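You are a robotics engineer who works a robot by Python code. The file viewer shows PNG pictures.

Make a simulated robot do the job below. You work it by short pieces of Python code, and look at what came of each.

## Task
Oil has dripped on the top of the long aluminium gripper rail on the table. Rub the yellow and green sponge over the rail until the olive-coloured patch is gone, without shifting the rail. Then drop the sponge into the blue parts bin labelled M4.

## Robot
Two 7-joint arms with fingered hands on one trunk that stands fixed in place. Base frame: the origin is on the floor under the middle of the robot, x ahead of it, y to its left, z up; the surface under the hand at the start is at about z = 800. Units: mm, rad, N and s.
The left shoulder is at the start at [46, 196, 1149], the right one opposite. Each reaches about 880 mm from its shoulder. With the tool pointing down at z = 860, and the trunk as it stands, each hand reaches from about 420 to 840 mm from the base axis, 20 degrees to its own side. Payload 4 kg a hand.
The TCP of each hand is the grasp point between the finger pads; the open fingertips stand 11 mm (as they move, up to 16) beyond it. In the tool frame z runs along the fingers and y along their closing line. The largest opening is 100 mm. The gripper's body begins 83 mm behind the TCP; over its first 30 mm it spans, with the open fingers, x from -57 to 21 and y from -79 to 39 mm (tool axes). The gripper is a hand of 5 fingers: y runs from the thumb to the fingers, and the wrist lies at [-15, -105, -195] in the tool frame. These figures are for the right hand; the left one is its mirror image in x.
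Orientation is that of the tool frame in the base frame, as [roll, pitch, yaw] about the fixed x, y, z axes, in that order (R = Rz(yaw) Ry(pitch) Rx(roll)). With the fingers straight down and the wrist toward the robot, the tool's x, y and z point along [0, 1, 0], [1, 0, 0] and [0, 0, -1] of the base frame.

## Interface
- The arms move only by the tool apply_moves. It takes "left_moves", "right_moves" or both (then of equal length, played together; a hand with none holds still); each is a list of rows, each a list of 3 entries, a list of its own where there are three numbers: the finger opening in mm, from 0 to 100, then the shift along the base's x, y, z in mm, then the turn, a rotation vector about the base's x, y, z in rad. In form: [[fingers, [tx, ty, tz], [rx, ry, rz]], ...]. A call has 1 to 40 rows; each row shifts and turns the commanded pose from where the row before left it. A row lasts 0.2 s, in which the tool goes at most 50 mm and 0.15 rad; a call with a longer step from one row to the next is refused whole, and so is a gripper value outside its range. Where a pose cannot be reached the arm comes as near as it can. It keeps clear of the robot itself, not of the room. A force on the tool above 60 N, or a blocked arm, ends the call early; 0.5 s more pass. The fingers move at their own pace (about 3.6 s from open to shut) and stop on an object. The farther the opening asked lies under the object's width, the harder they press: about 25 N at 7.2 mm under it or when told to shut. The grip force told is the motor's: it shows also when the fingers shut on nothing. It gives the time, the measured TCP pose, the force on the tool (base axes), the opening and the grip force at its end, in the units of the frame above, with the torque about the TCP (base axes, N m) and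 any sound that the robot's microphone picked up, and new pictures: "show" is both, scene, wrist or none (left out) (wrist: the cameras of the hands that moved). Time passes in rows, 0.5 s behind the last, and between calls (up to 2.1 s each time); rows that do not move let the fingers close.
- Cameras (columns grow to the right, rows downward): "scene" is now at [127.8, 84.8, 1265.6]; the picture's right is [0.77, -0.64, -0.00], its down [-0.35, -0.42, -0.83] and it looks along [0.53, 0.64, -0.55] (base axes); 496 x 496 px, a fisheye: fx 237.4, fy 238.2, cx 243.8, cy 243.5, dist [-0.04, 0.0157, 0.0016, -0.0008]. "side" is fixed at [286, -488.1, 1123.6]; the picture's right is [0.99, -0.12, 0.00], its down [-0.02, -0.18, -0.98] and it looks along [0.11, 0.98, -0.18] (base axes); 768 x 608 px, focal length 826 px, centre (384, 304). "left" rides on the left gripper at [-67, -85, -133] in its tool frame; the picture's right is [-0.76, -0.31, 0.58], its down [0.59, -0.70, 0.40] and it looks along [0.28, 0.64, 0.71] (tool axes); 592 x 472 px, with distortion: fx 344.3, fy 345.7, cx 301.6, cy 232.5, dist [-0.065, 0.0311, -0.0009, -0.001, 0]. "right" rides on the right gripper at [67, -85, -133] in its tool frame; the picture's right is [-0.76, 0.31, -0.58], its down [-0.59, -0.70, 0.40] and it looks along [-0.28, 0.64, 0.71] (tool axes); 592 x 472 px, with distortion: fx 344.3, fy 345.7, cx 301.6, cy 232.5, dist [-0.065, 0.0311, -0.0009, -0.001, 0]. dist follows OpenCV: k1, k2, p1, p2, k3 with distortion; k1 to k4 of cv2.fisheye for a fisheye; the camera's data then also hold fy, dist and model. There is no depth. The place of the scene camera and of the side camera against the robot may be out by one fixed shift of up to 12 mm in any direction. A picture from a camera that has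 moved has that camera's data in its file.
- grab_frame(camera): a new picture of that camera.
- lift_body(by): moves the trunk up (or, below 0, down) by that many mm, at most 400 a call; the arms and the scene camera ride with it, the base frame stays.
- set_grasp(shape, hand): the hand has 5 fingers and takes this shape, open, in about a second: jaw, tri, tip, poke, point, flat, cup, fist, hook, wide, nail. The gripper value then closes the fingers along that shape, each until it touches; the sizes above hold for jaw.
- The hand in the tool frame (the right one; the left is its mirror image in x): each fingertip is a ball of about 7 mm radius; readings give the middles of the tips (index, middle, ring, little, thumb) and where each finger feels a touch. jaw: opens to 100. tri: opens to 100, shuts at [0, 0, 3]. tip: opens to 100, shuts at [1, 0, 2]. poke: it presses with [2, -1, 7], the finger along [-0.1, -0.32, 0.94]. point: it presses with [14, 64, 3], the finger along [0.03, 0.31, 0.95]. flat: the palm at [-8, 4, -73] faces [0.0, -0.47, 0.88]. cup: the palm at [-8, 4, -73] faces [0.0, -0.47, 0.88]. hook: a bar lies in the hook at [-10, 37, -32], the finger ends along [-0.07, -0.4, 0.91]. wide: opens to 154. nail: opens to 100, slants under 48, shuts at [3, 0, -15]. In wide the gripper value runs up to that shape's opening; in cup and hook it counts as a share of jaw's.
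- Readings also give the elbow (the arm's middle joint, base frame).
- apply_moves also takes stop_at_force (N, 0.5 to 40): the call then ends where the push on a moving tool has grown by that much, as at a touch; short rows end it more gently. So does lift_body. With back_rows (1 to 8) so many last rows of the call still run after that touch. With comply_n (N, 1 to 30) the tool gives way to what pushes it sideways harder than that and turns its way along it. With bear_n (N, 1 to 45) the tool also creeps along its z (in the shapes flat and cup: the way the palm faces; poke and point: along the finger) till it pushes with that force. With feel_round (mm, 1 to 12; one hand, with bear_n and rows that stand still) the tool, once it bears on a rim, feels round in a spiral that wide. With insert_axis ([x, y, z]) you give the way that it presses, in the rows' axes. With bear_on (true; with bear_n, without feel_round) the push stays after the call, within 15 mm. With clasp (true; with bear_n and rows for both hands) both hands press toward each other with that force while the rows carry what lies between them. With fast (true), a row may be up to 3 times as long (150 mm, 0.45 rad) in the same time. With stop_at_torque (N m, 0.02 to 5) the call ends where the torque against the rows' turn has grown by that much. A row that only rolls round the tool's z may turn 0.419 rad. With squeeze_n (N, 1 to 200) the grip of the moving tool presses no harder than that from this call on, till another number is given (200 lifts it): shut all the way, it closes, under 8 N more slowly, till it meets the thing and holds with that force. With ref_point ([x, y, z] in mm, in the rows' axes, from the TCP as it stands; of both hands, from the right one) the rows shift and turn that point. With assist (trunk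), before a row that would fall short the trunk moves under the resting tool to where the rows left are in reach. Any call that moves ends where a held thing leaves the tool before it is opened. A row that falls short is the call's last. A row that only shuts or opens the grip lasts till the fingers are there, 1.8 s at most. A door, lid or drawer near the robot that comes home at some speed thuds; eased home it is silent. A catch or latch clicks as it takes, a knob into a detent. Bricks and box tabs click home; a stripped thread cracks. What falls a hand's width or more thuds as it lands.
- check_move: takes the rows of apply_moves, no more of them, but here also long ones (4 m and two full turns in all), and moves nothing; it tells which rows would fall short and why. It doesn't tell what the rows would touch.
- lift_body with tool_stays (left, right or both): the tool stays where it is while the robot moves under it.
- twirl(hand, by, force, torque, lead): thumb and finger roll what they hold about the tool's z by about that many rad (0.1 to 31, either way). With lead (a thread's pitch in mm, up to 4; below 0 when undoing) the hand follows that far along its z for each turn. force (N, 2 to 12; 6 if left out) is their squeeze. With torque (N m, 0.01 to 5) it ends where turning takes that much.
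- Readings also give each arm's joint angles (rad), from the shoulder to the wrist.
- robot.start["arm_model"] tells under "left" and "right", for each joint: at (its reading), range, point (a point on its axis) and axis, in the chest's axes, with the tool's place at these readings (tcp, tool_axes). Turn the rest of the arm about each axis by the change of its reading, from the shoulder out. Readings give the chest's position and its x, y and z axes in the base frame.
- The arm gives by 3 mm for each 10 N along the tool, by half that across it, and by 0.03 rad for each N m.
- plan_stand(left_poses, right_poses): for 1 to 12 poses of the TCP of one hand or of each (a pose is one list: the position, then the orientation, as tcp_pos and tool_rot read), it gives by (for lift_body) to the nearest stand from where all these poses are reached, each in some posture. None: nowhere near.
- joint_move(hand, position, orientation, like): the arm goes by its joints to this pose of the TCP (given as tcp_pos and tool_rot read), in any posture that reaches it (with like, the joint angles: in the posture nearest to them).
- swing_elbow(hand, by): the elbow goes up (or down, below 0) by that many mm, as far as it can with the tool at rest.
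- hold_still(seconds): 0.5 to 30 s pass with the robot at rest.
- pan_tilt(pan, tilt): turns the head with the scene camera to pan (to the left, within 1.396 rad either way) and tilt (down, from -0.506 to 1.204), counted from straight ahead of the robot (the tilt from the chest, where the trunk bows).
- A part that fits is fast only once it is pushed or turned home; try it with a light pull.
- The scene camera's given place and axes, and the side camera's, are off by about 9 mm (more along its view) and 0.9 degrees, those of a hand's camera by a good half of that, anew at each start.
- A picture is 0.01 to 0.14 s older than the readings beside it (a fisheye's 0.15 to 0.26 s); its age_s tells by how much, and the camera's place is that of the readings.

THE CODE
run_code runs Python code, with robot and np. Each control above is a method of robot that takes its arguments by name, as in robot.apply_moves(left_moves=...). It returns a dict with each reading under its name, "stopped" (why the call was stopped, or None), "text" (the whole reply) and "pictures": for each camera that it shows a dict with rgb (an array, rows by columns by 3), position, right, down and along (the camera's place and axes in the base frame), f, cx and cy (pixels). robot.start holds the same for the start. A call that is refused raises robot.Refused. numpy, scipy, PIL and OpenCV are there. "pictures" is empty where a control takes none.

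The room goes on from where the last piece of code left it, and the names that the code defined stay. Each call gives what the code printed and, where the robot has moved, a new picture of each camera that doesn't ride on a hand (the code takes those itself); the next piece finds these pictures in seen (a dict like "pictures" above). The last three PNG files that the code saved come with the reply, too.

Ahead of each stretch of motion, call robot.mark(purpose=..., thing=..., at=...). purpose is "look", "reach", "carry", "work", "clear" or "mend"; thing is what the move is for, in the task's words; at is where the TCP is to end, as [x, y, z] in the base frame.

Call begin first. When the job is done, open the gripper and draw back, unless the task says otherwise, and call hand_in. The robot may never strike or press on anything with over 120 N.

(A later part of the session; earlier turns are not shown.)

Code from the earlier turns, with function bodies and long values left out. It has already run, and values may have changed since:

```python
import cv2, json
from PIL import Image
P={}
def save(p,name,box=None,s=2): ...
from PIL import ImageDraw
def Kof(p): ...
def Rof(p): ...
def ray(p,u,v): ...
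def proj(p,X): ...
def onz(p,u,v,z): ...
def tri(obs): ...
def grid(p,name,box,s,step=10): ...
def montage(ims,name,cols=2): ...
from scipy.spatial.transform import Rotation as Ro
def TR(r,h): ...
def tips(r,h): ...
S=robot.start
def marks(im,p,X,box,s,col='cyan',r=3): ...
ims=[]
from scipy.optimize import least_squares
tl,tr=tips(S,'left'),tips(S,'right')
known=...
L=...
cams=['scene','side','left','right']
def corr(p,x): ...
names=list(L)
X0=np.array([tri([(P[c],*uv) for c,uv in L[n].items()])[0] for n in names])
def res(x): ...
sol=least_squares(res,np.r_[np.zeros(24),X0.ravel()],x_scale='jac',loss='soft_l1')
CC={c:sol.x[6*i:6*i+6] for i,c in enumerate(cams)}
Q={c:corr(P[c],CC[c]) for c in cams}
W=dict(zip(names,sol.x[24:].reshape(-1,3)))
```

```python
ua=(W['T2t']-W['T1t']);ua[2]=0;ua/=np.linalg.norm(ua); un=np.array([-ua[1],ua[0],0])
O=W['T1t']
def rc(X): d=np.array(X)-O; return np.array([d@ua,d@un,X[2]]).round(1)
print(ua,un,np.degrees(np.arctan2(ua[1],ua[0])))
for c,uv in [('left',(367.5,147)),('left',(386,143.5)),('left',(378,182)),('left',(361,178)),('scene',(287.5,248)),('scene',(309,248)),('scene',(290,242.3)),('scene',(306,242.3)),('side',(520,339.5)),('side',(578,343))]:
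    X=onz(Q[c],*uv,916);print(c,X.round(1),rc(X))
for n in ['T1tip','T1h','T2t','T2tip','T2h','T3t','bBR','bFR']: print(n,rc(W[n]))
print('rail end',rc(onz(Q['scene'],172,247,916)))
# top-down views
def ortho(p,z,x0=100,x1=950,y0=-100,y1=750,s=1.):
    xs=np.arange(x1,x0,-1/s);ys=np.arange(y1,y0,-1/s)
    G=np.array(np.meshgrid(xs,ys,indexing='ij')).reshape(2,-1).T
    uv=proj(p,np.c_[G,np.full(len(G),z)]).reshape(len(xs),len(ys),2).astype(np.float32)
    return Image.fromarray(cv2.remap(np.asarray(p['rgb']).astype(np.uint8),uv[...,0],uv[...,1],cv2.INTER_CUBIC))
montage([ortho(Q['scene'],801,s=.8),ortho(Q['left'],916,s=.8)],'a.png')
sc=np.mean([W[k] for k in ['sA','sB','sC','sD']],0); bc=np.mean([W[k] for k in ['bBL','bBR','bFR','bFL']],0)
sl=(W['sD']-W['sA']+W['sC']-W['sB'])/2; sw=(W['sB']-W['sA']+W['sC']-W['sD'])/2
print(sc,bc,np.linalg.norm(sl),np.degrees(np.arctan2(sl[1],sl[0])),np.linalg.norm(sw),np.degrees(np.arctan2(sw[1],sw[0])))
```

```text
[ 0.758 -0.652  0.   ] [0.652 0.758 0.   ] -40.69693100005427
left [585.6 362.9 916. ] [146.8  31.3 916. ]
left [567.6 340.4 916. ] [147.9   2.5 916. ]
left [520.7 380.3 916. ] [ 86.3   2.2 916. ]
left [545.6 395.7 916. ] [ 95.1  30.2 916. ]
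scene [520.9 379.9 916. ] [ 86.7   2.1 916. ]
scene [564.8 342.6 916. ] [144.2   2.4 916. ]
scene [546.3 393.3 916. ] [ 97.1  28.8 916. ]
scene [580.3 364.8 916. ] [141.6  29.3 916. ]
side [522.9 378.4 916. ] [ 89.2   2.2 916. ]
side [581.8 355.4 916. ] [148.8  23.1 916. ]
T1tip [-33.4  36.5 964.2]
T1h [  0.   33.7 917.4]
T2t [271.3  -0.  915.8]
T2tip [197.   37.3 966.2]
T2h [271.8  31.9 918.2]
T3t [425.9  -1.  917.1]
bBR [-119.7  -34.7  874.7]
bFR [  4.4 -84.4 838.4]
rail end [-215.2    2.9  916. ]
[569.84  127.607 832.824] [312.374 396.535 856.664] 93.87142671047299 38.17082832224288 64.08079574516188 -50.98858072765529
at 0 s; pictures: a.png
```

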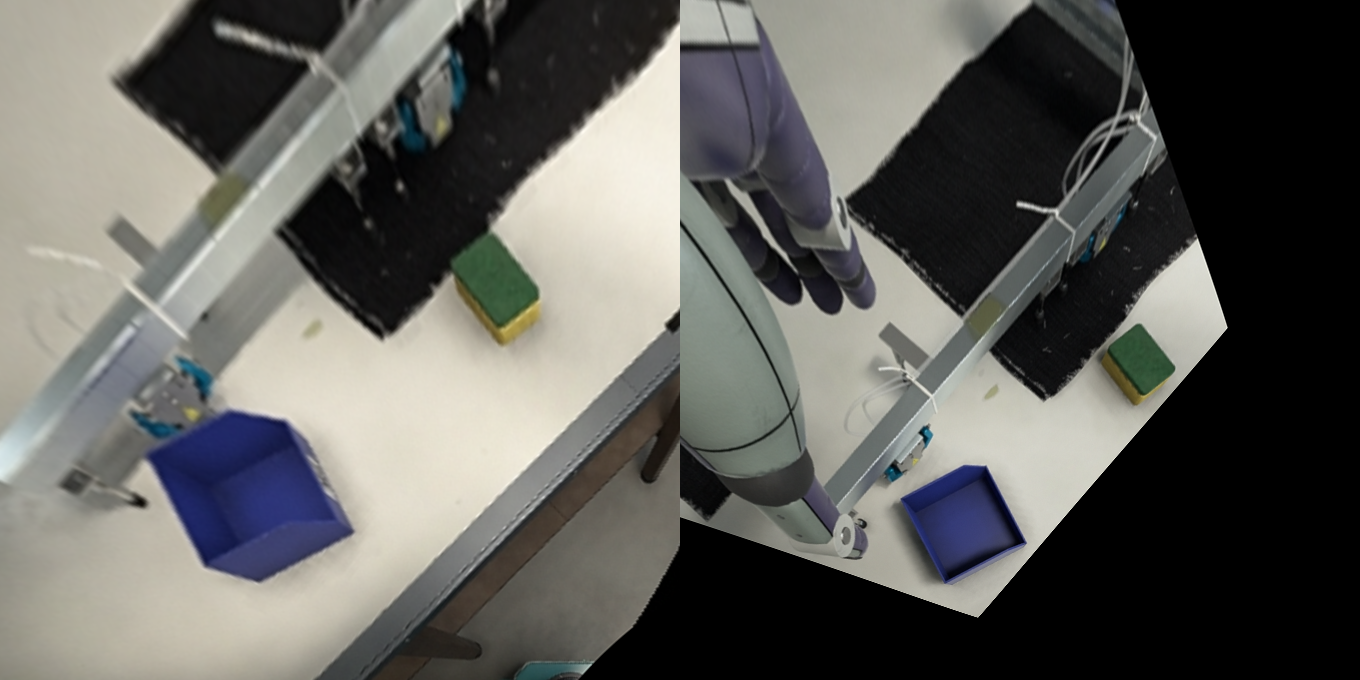

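```python
from scipy.interpolate import CubicSpline, PchipInterpolator
def Rdown(ydeg): return Ro.from_euler('xyz',[np.pi,0,np.radians(ydeg+90)])
def rail(u,n,z): X=O+u*ua+n*un; X[2]=z; return X
def bez(pts,t):
    pts=[np.array(p,float) for p in pts]
    while len(pts)>1: pts=[a+(b-a)*t for a,b in zip(pts[:-1],pts[1:])]
    return pts[0]
def ease(n,k=0.3):
    t=(np.arange(n)+.5)/n; v=np.minimum(1,np.minimum(t,1-t)/k); v=np.sin(v*np.pi/2)
    return np.r_[0,np.cumsum(v)/v.sum()]
def path(pts,R0,R1,g,n,rot=(0,1)):
    ts=np.linspace(0,1,300);C=np.array([bez(pts,t) for t in ts]);s=np.r_[0,np.cumsum(np.linalg.norm(np.diff(C,axis=0),axis=1))]+ts*1e-6
    e=ease(n);X=np.array([np.interp(e*s[-1],s,C[:,i]) for i in range(3)]).T
    rv=(R1*R0.inv()).as_rotvec(); f=np.clip((e-rot[0])/(rot[1]-rot[0]),0,1)
    return [[float(g),(X[i+1]-X[i]).tolist(),(rv*(f[i+1]-f[i])).tolist()] for i in range(n)]
def pose(r,h): return np.array(r[h+'_tcp_pos'],float),Ro.from_euler('xyz',r[h+'_tool_rot'])
def longrows(p,R,wps,g=80):
    rows=[]
    for X,y in wps:
        R1=Rdown(y); rows.append([g,(np.array(X)-p).tolist(),(R1*R.inv()).as_rotvec().tolist()]); p=np.array(X,float);R=R1
    return rows
for h in ['left','right']:
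  for wy,by in [(49.3,27.5),(-40.7,-62.5)]:
    wps=[([566,124,900],-51.5),([566,124,824],-51.5),([555,170,980],-40),(rail(117,16,975),wy),(rail(117,16,938),wy),(rail(155,16,938),wy),(rail(75,16,938),wy),(rail(75,16,985),wy),([312,396,960],by),([312,396,845],by)]
    r=robot.check_move(**{h+'_moves':longrows(*pose(S,h),wps)})
    print(h,wy,by,r['text'],'\n')
print(r.keys())
```

```text
left 49.3 27.5 left hand would fall short: row 9, 10 (row 9: joint 4 at its end (1 is at the shoulder); short by 44.0 mm and 0.07 rad; the last pose is in reach with the trunk moved by 50.0 mm; with assist the robot looks for a place from which the rows are in reach)
left fingertips at the last pose, as now bent (base frame): [[363.0, 416.0, 847.0], [356.0, 432.0, 843.0], [350.0, 447.0, 847.0], [338.0, 458.0, 868.0], [259.0, 369.0, 844.0]] 

left -40.7 -62.5 every row is in reach
left fingertips at the last pose, as now bent (base frame): [[331.0, 344.0, 847.0], [347.0, 350.0, 843.0], [362.0, 357.0, 847.0], [373.0, 369.0, 868.0], [284.0, 447.0, 844.0]] 

right 49.3 27.5 right hand would fall short: row 4, 5, 6, 7, 8, 9, 10 (row 4: joint 2 at its end (1 is at the shoulder); short by 39.0 mm and 0.297 rad; no clear posture reaches the last pose from here; it does with the tool turned by [0.471, 0.244, 0.0] rad about the base axes; with assist the robot looks for a place from which the rows are in reach)
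right fingertips at the last pose, as now bent (base frame): [[357.0, 426.0, 846.0], [367.0, 412.0, 842.0], [374.0, 397.0, 846.0], [378.0, 382.0, 867.0], [260.0, 369.0, 843.0]] 

right -40.7 -62.5 right hand would fall short: row 4, 5, 6, 7, 8, 9, 10 (row 4: joint 2 at its end (1 is at the shoulder); short by 160.0 mm and 0.0 rad; no clear posture reaches the last pose from here; with assist the robot looks for a place from which the rows are in reach)
right fingertips at the last pose, as now bent (base frame): [[342.0, 350.0, 846.0], [328.0, 340.0, 842.0], [313.0, 332.0, 846.0], [297.0, 329.0, 867.0], [284.0, 447.0, 843.0]] 

dict_keys(['stopped', 'text', 'right hand would fall short', 'right fingertips at the last pose, as now bent (base frame)', 'pictures'])
at 0 s; pictures: scene, side
```

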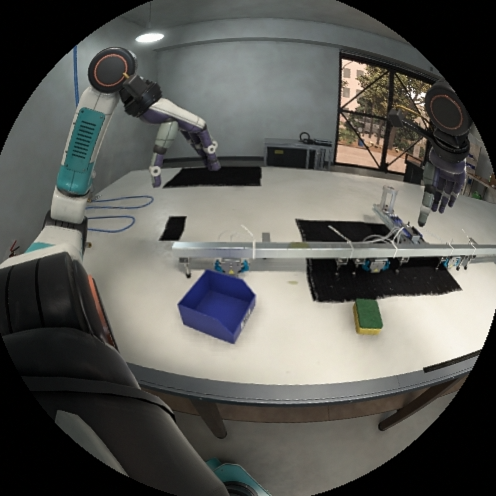

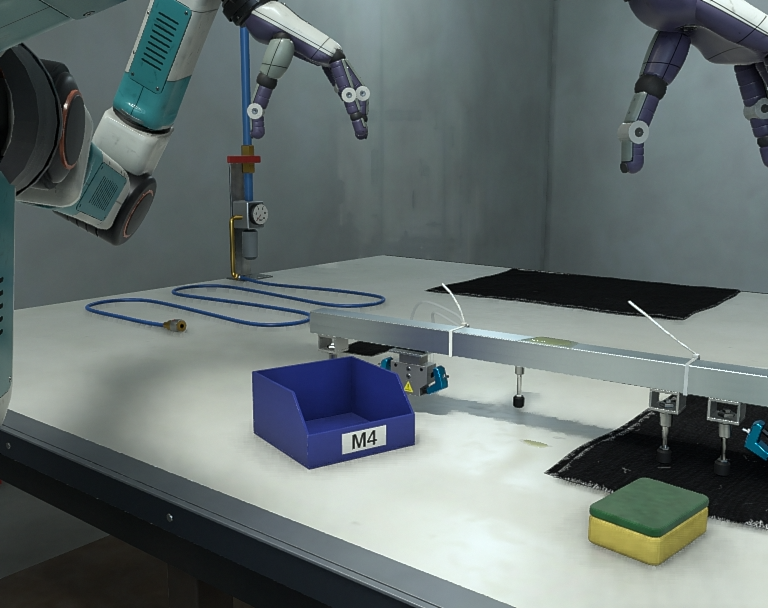

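```python
Rg=Rdown(-51.5); xg=Rg.as_matrix()[:,0]
G=sc-5*xg; G[2]=824
pl,Rl=pose(S,'left'); pr,Rr=pose(S,'right')
pre=G+[0,0,55]
n=18
lrows=path([pl,pl+[90,-90,-40],pre+[-10,10,130],pre],Rl,Rg,90,n,rot=(0,.85))
rrows=path([pr,[540,-190,1118]],Rr,Rr,100,10)+[[100,[0,0,0],[0,0,0]]]*(n-10)
print(max(np.linalg.norm(r[1]) for r in lrows),max(np.linalg.norm(r[1]) for r in rrows))
c=robot.check_move(left_moves=lrows,right_moves=rrows);print(c['text'])
if 'fall short' not in c['text']:
    robot.mark(purpose='reach',thing='yellow and green sponge',at=G.tolist())
    r=robot.apply_moves(left_moves=lrows,right_moves=rrows);print(r['text'])
    p=corr(robot.grab_frame(camera='left')['pictures']['left'],CC['left']);Lpre=p
    box=(0,0,592,472)
    im=grid(p,None,box,2.2,20);marks(im,p,[W[k] for k in ['sA','sB','sC','sD']],box,2.2);marks(im,p,tips(r,'left'),box,2.2,'yellow').save('a.png')
```

```text
36.09558912842186 36.654556774367876
every row is in reach
left fingertips at the last pose, as now bent (base frame): [[594.0, 77.0, 881.0], [609.0, 86.0, 877.0], [623.0, 96.0, 881.0], [631.0, 109.0, 902.0], [529.0, 170.0, 878.0]]
right fingertips at the last pose, as now bent (base frame): [[594.0, -184.0, 1119.0], [596.0, -201.0, 1115.0], [596.0, -218.0, 1119.0], [592.0, -233.0, 1140.0], [481.0, -190.0, 1116.0]]
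clock: 4.0
left_tcp_pos: [564.7, 124.7, 881.1]
left_tool_rot: [-3.137, 0.004, 0.67]
left_force: [0.5, -0.6, -1.2]
left_torque: [0.03, 0.02, 0.01]
left_gripper_width: 90.8
left_grasp_force: 0.1
left_shape: jaw
left_fingertips: [[-5.9, 51.5, 1.3], [10.5, 52.6, 4.2], [27.0, 53.4, -0.2], [42.8, 50.1, -18.9], [0.1, -52.9, 3.3]]
left_joint angles: [-1.124, 2.409, 0.845, 1.742, 1.847, -0.422, -0.096]
left_elbow: [306.8, 409.2, 1224.0]
right_tcp_pos: [540.5, -190.4, 1118.4]
right_tool_rot: [3.141, 0.0, 1.569]
right_force: [0.0, 0.2, 0.7]
right_torque: [0.0, 0.0, 0.0]
right_gripper_width: 100.1
right_grasp_force: 0.0
right_shape: jaw
right_fingertips: [[5.7, 55.3, 0.1], [-11.6, 57.1, 4.6], [-27.6, 57.0, -0.2], [-43.1, 52.8, -20.9], [-0.3, -57.1, 3.2]]
right_joint angles: [2.077, 0.944, -1.588, 1.95, -1.772, 1.435, -2.121]
right_elbow: [255.1, -456.4, 1238.0]
left joints allow a turn about the tool's z of: [0.0, 0.0]
right joints allow a turn about the tool's z of: [2.443, -0.698]
trunk travel left (down, up): [-347.0, 399.0]
chest position: [27.4, -0.2, 1149.9]
chest axes: [[0.9961, 0.0003, -0.0886], [-0.0003, 1.0, 0.0001], [0.0886, -0.0001, 0.9961]]
head pan, tilt: [0.88, 0.583]
at 4 s; pictures: scene, side, a.png
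```

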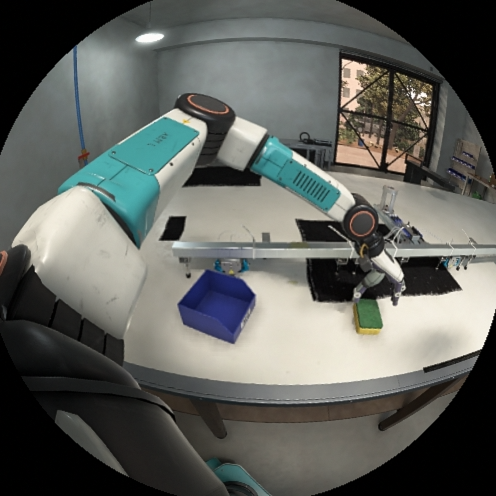

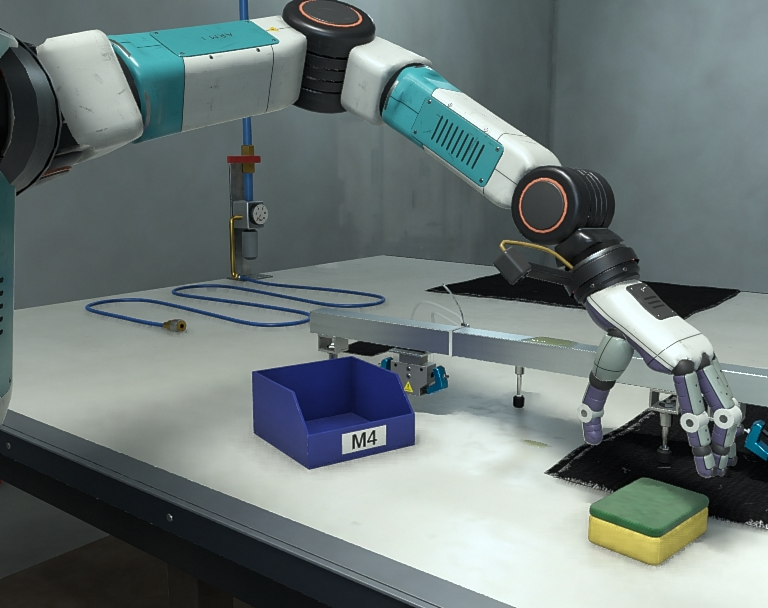

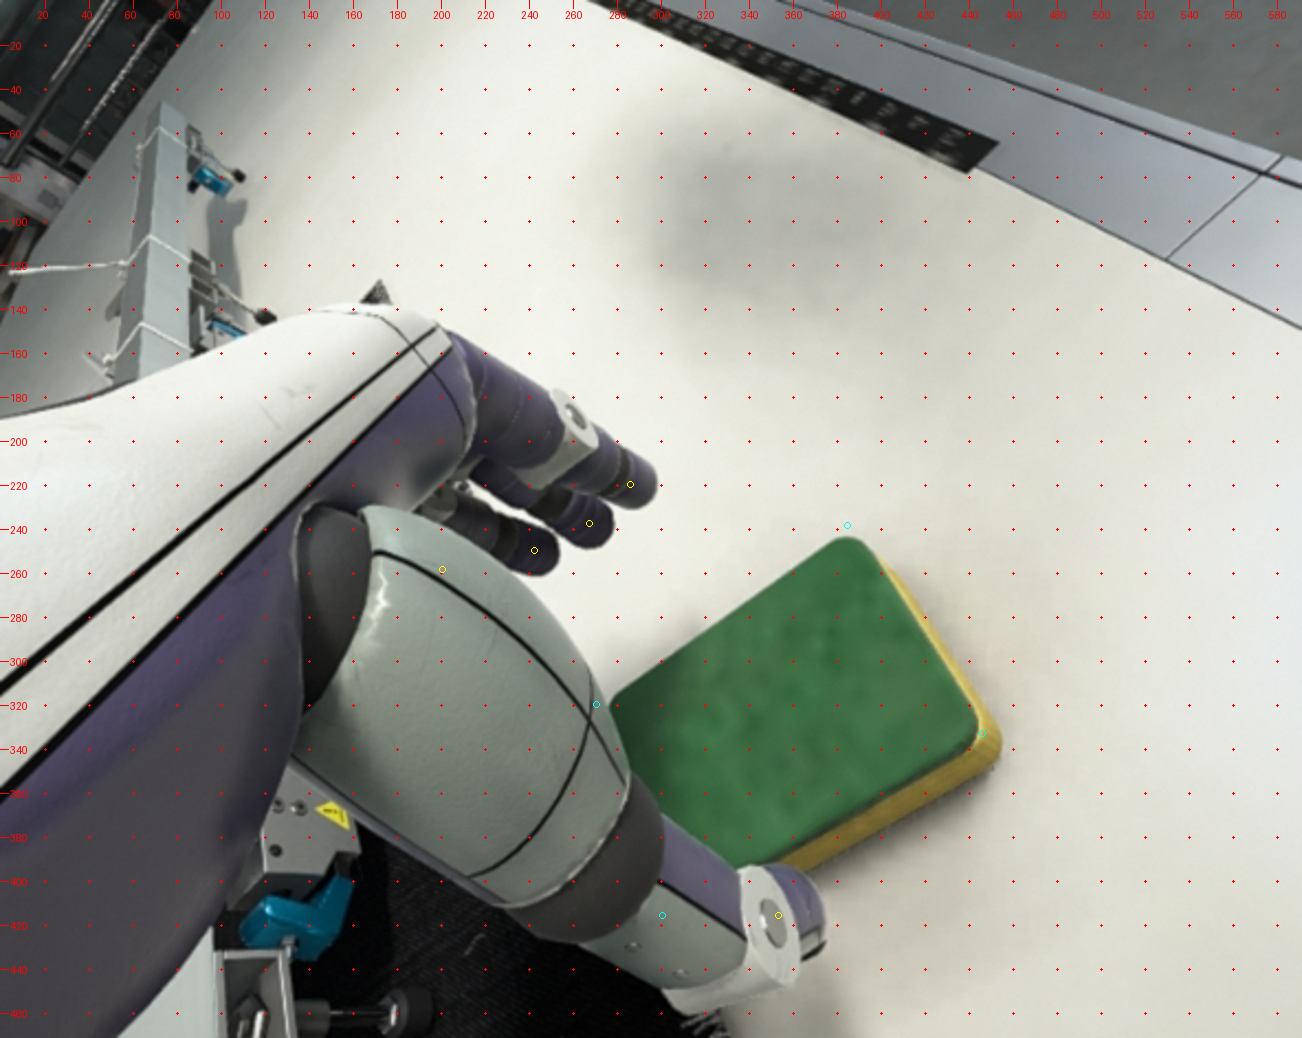

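```python
Z=[0,0,0]
rows=path([pre,G+[0,0,-0.5]],Rg,Rg,90,5)
wps=[(G,-51.5),([555,170,960],-40),(rail(117,16,985),49.3),(rail(117,16,938),49.3),(rail(155,16,938),49.3),(rail(75,16,938),49.3),(rail(75,16,985),49.3),([312,396,960],-62.5),([312,396,845],-62.5)]
print(robot.check_move(left_moves=longrows(pre,Rg,wps))['text'])
c=robot.check_move(left_moves=rows);print(c['text'])
def brief(r):
    print('\n'.join(l for l in r['text'].split('\n') if not l.startswith(('right','chest','head','trunk'))),'| stopped:',r['stopped'],'\n')
if 'fall short' not in c['text']:
    r=robot.apply_moves(left_moves=rows);brief(r)
    if not r['stopped'] and np.linalg.norm(np.array(r['left_tcp_pos'])-G)<4:
        r=robot.apply_moves(left_moves=[[52,Z,Z]]*3,squeeze_n=18);brief(r)
    p=corr(robot.grab_frame(camera='left')['pictures']['left'],CC['left']);Lg=p
    im=grid(p,None,box,2,20);marks(im,p,[W[k] for k in ['sA','sB','sC','sD']],box,2).save('a.png')
    grid(robot.grab_frame(camera='side')['pictures']['side'],'b.png',(540,400,760,590),4.5)
```

```text
every row is in reach
left fingertips at the last pose, as now bent (base frame): [[329.0, 348.0, 846.0], [345.0, 355.0, 843.0], [359.0, 361.0, 847.0], [373.0, 370.0, 866.0], [287.0, 443.0, 844.0]]
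every row is in reach
left fingertips at the last pose, as now bent (base frame): [[592.0, 80.0, 824.0], [606.0, 90.0, 821.0], [619.0, 99.0, 825.0], [630.0, 111.0, 844.0], [532.0, 166.0, 822.0]]
clock: 6.0
left_tcp_pos: [564.7, 124.2, 826.0]
left_tool_rot: [-3.137, 0.004, 0.67]
left_force: [-0.7, -0.3, 0.2]
left_torque: [-0.01, -0.01, -0.02]
left_gripper_width: 90.8
left_grasp_force: 0.1
left_shape: jaw
left_fingertips: [[-5.9, 51.5, 1.3], [10.5, 52.6, 4.2], [27.0, 53.4, -0.2], [42.8, 50.1, -18.9], [0.1, -52.9, 3.3]]
left_joint angles: [-1.176, 2.499, 0.707, 1.689, 1.902, -0.248, -0.14]
left_elbow: [326.2, 383.2, 1218.7]
left joints allow a turn about the tool's z of: [0.0, 0.0] | stopped: None 

clock: 7.9
left_tcp_pos: [564.7, 124.3, 826.3]
left_tool_rot: [-3.141, 0.001, 0.671]
left_force: [0.4, -0.8, 1.7]
left_mean force: [0.13, -0.04, 0.56]
left_torque: [0.05, -0.06, -0.01]
left_gripper_width: 37.9
left_grasp_force: 2.4
left_shape: jaw
left_fingertips: [[-5.8, 24.8, 3.6], [10.5, 24.7, 3.1], [28.0, 22.1, -0.3], [43.2, 22.2, -11.2], [-0.6, -29.9, 3.6]]
left_joint angles: [-1.173, 2.499, 0.702, 1.693, 1.899, -0.243, -0.134]
left_elbow: [325.9, 386.0, 1218.6]
left joints allow a turn about the tool's z of: [0.0, 0.0] | stopped: None
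at 8 s; pictures: scene, side, a.png, b.png
```

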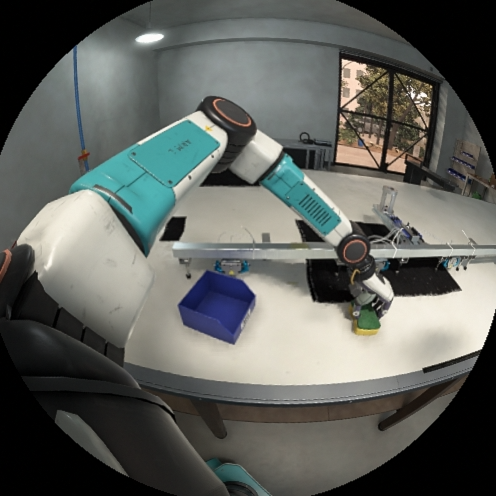

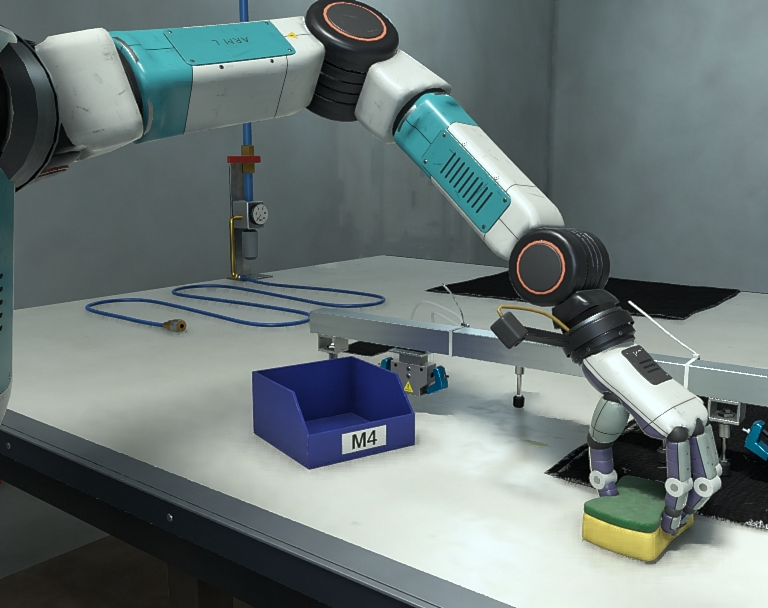

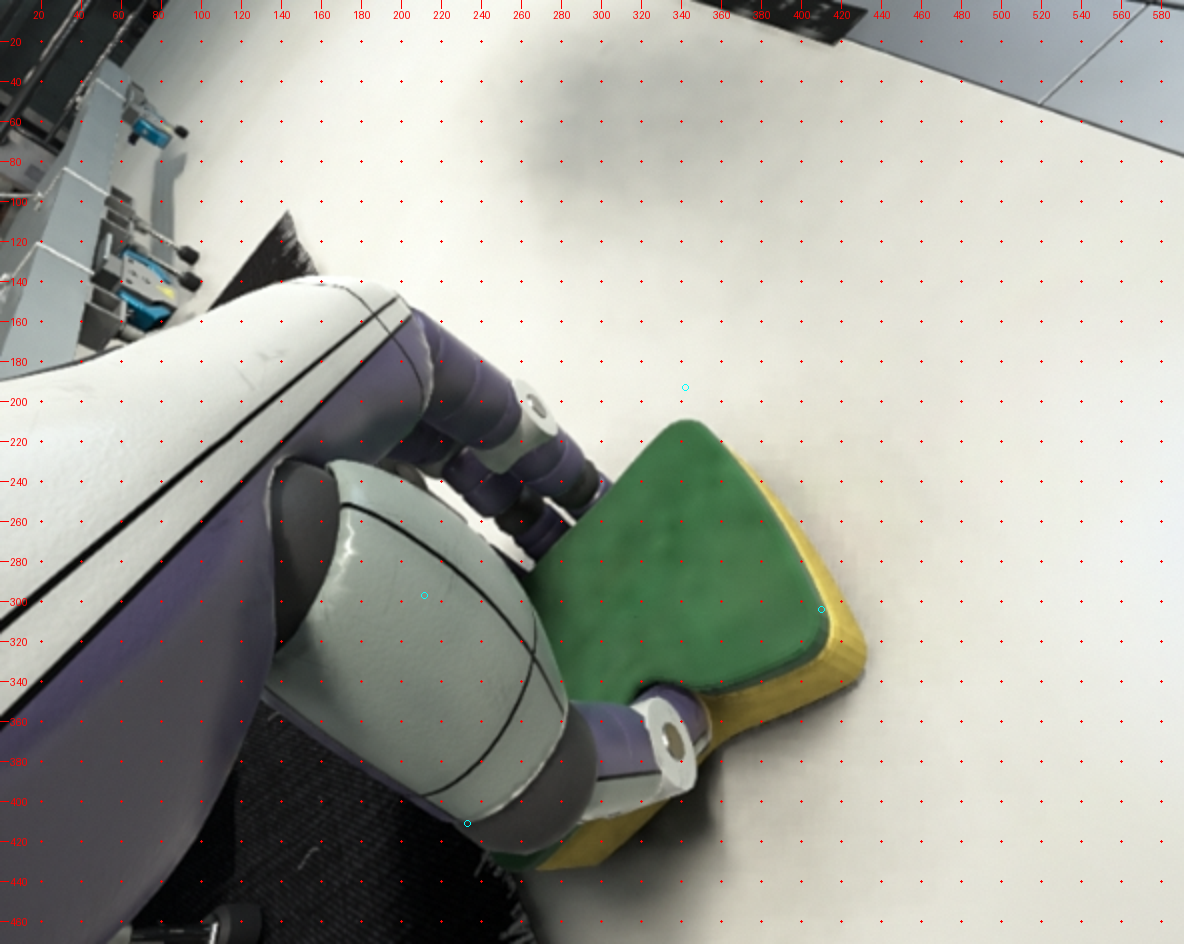

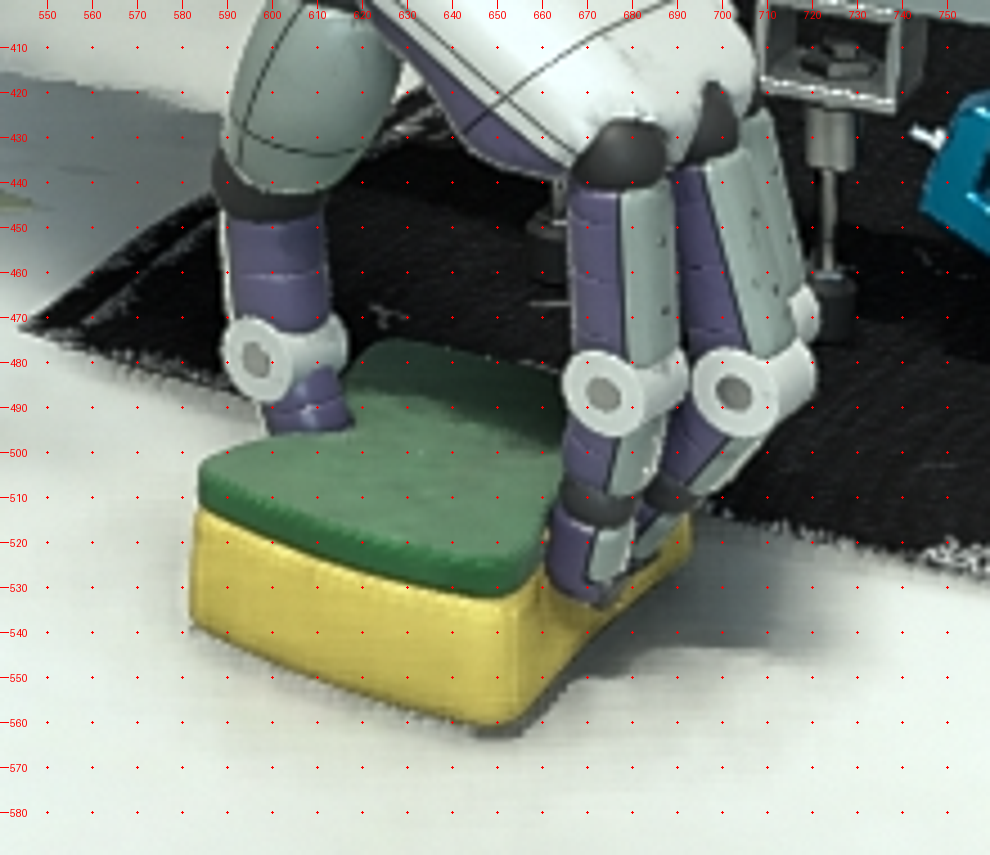

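```python
r=robot.apply_moves(left_moves=[[30,Z,Z]]*2,squeeze_n=10);brief(r)
def look(sbox=(540,400,760,590),s=4.5):
    global Lc,Sd
    Lc=corr(robot.grab_frame(camera='left')['pictures']['left'],CC['left'])
    grid(Lc,'a.png',box,2,20)
    Sd=corr(robot.grab_frame(camera='side')['pictures']['side'],CC['side'])
    grid(Sd,'b.png',sbox,s)
look()
```

```text
clock: 9.4
left_tcp_pos: [563.9, 123.6, 825.8]
left_tool_rot: [-3.136, 0.002, 0.669]
left_force: [0.2, 0.1, 1.5]
left_mean force: [0.13, 0.01, 1.95]
left_torque: [0.02, 0.03, -0.01]
left_gripper_width: 29.7
left_grasp_force: 6.7
left_shape: jaw
left_fingertips: [[-5.8, 19.9, 4.4], [11.3, 19.4, 3.5], [27.9, 18.0, 1.1], [43.2, 17.8, -11.5], [-1.8, -25.5, 2.6]]
left_joint angles: [-1.176, 2.499, 0.71, 1.688, 1.904, -0.251, -0.143]
left_elbow: [323.7, 387.0, 1217.1]
left joints allow a turn about the tool's z of: [0.0, 0.0] | stopped: None
at 9 s; pictures: scene, side, a.png, b.png
```

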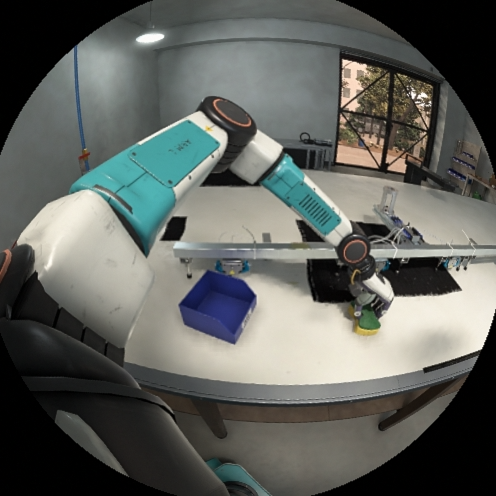

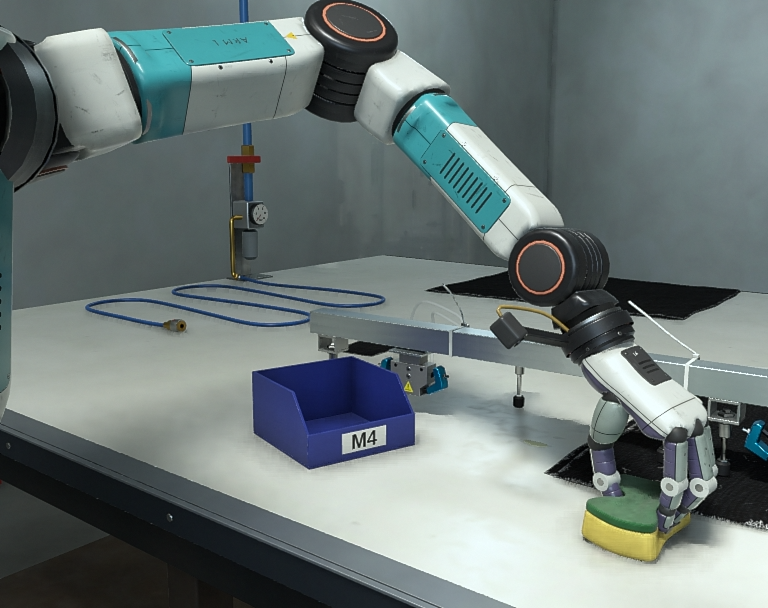

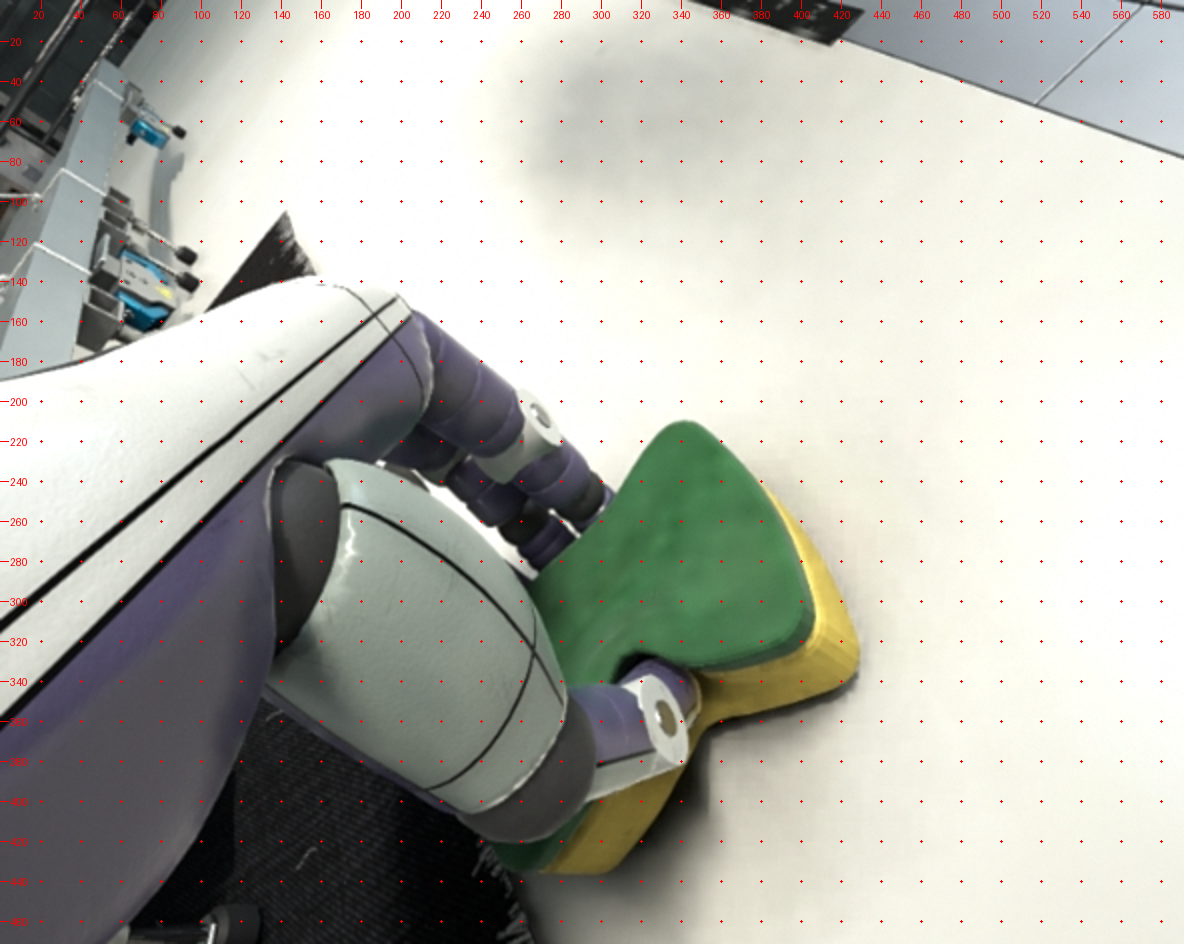

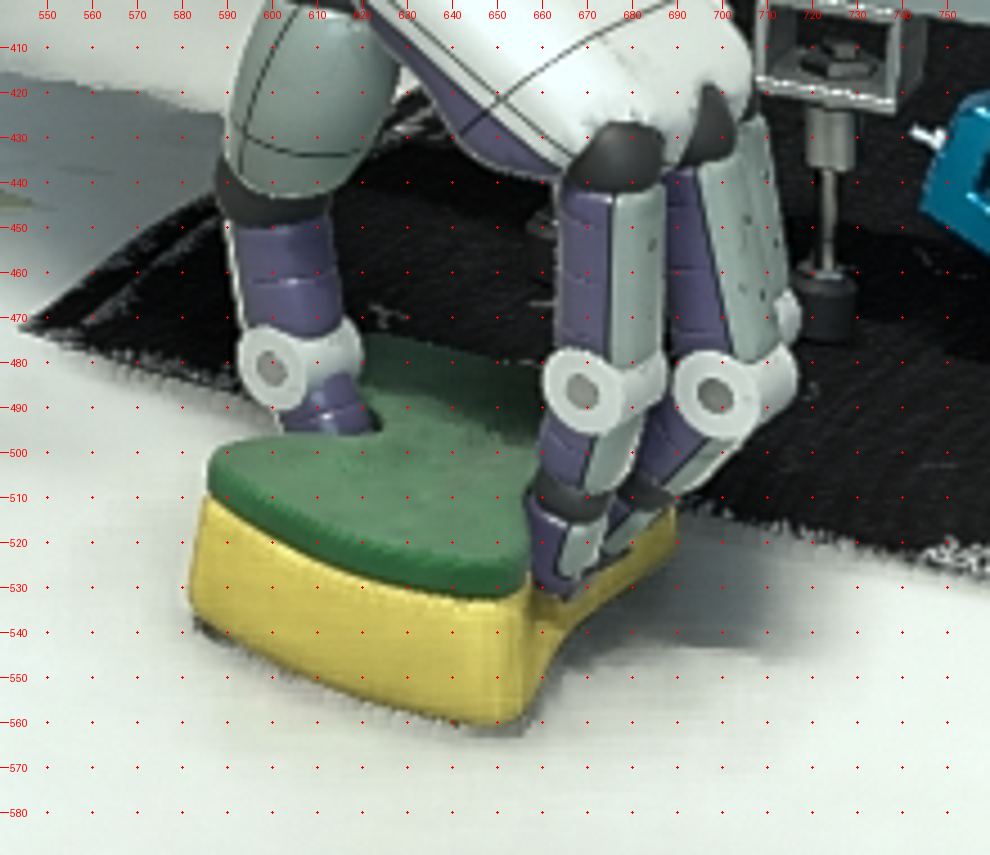

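```python
Rw=Rdown(49.3)
cur=G+[0,0,-0.5]
H=rail(122,19,952)
rows=path([cur,cur+[0,0,150],rail(122,0,1050),H],Rg,Rw,30,20,rot=(0.04,.95))
print(max(np.linalg.norm(r[1]) for r in rows),max(np.linalg.norm(r[2]) for r in rows))
print(np.array([rc(x) for x in cur+np.cumsum([r[1] for r in rows],0)]))
c=robot.check_move(left_moves=rows);print(c['text'])
if 'fall short' not in c['text']:
    robot.mark(purpose='carry',thing='yellow and green sponge',at=H.tolist())
    r=robot.apply_moves(left_moves=rows);brief(r);print(rc(r['left_tcp_pos']))
    look((440,230,720,420),4.5)
```

```text
22.97184286276945 0.12344365321580215
[[ 287.3 -162.2  826.5]
 [ 287.  -161.9  835.3]
 [ 285.7 -160.6  849.1]
 [ 282.6 -157.5  866.8]
 [ 277.  -152.   886.5]
 [ 269.  -144.1  906.3]
 [ 259.2 -134.2  924.6]
 [ 247.9 -122.9  941. ]
 [ 235.4 -110.2  955.6]
 [ 221.9  -96.5  968.2]
 [ 207.7  -81.9  978.8]
 [ 192.9  -66.5  987.2]
 [ 177.7  -50.3  993.1]
 [ 162.2  -33.5  995.8]
 [ 147.2  -16.6  994.2]
 [ 134.4   -1.3  987.1]
 [ 126.3    9.9  975.4]
 [ 122.8   15.9  963.3]
 [ 122.1   18.4  954.9]
 [ 122.    19.   952. ]]
every row is in reach
left fingertips at the last pose, as now bent (base frame): [[575.0, 380.0, 950.0], [562.0, 391.0, 951.0], [548.0, 401.0, 953.0], [536.0, 410.0, 965.0], [543.0, 349.0, 951.0]]
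clock: 13.7
left_tcp_pos: [557.2, 369.7, 953.3]
left_tool_rot: [3.14, -0.001, 2.432]
left_force: [-1.3, -1.1, -0.4]
left_torque: [-0.01, 0.03, -0.02]
left_gripper_width: 30.2
left_grasp_force: 0.3
left_shape: jaw
left_fingertips: [[-5.7, 20.6, 3.8], [11.1, 18.8, 4.6], [27.9, 16.3, 1.7], [44.1, 14.9, -11.0], [-1.0, -32.8, 4.1]]
left_joint angles: [-0.688, 2.318, 0.459, 1.864, 1.251, -1.096, 1.861]
left_elbow: [233.7, 437.9, 1304.9]
left joints allow a turn about the tool's z of: [3.142, -1.745] | stopped: None 

[120.9  18.  953.3]
at 14 s; pictures: scene, side, a.png, b.png
```

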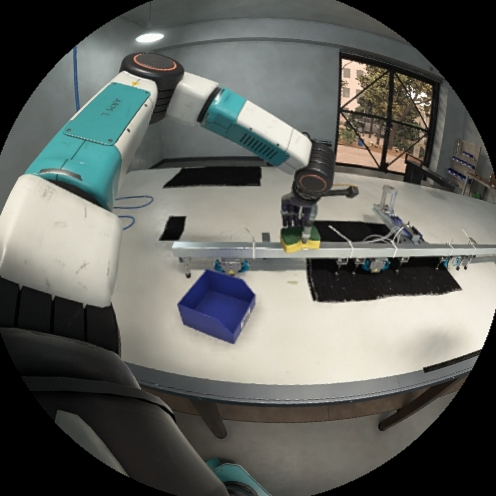

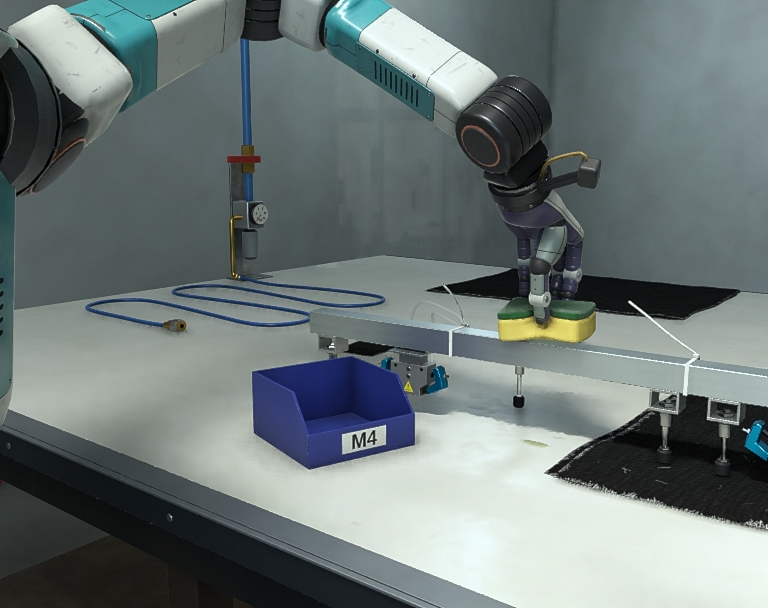

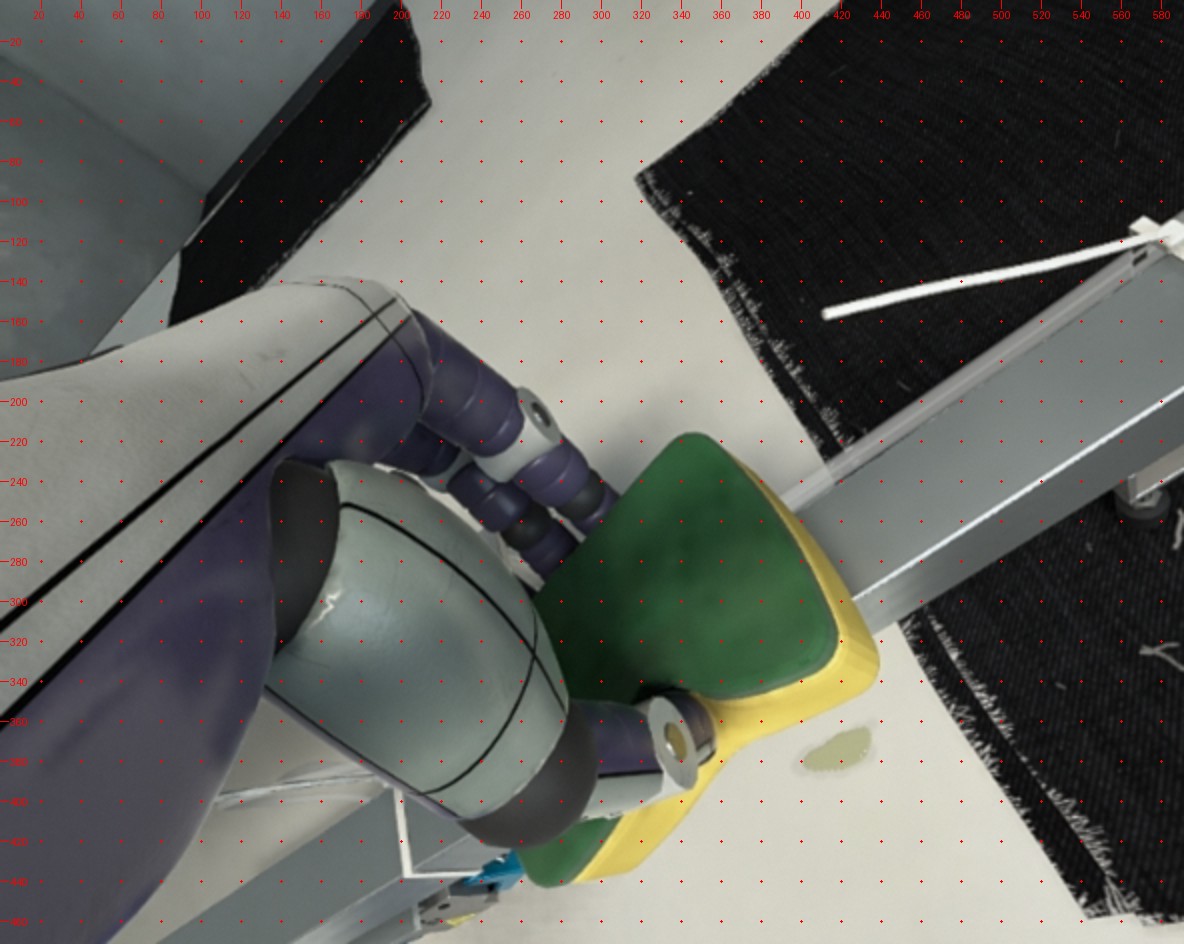

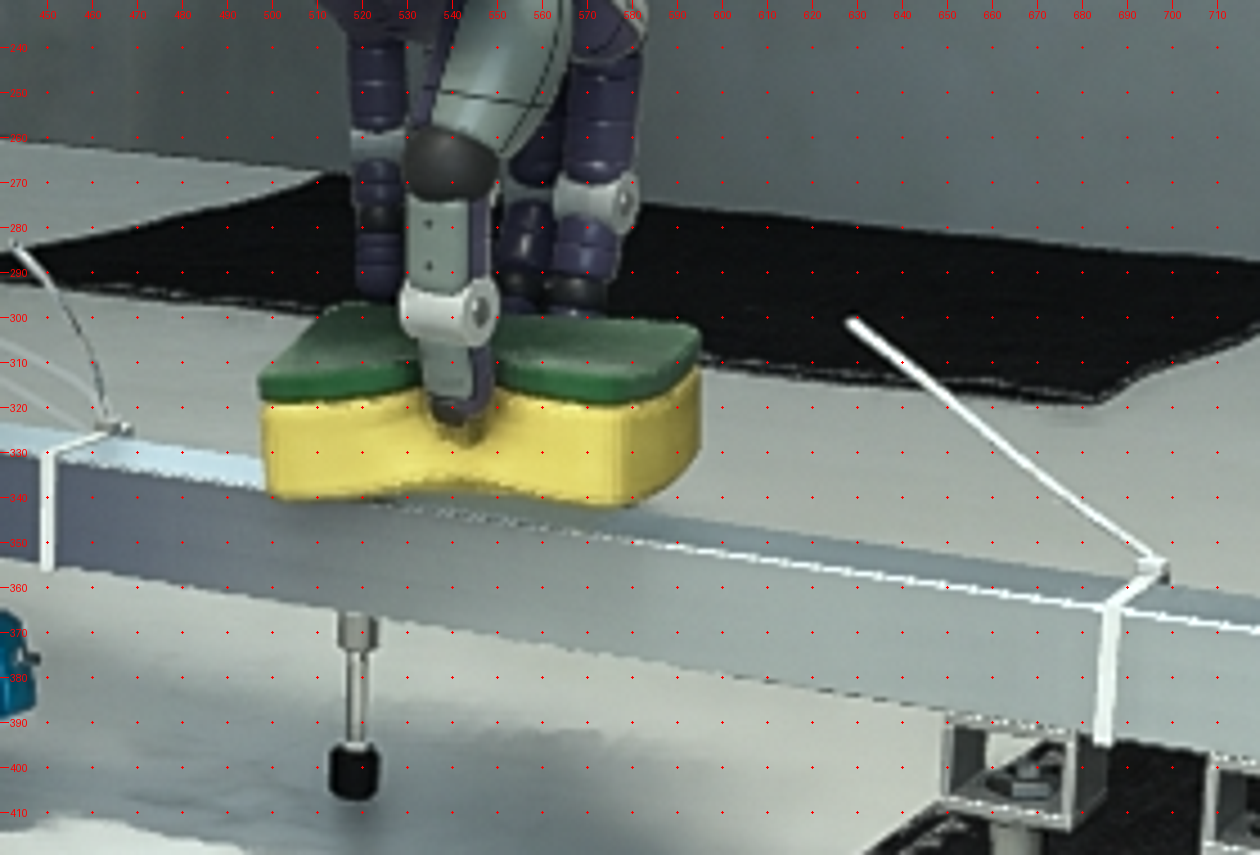

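```python
for n_,uv in [('tip',(412,156))]: print(tri([(Lc,*uv),(Sd,628,300.5)]),rc(tri([(Lc,*uv),(Sd,628,300.5)])[0]))
for uv in [(427,299),(590,194),(400,257),(560,140),(203,437)]: print(rc(onz(Lc,*uv,916)))
robot.mark(purpose='work',thing='sponge on the olive-coloured patch of the rail',at=rail(122,21,938).tolist())
d=(2*un+[0,0,-9])/5
r=robot.apply_moves(left_moves=[[16,d.tolist(),Z]]*5+[[16,Z,Z]]*2,squeeze_n=12);brief(r);print(rc(r['left_tcp_pos']))
look((440,230,720,420),4.5)
```

```text
(array([627.461, 333.291, 966.787]), [0.7, 0.7]) [197.9  36.2 966.8]
[165.2   1.7 916. ]
[247.8   1.6 916. ]
[165.2  29.  916. ]
[258.7  31.2 916. ]
[  1.4   1.6 916. ]
clock: 15.6
left_tcp_pos: [560.0, 371.0, 944.5]
left_tool_rot: [3.14, -0.002, 2.431]
left_force: [0.6, 0.8, 2.2]
left_mean force: [-0.09, -0.18, 1.92]
left_torque: [0.02, 0.07, -0.06]
left_gripper_width: 17.9
left_grasp_force: 10.8
left_shape: jaw
left_fingertips: [[-5.3, 14.3, 4.3], [11.5, 13.6, 3.5], [28.3, 13.1, 0.8], [43.1, 11.3, -11.2], [-3.3, -21.9, 3.1]]
left_joint angles: [-0.709, 2.32, 0.459, 1.857, 1.237, -1.082, 1.869]
left_elbow: [240.3, 436.3, 1297.0]
left joints allow a turn about the tool's z of: [1.047, -1.571] | stopped: None 

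[122.1  20.8 944.5]
at 16 s; pictures: scene, side, a.png, b.png
```

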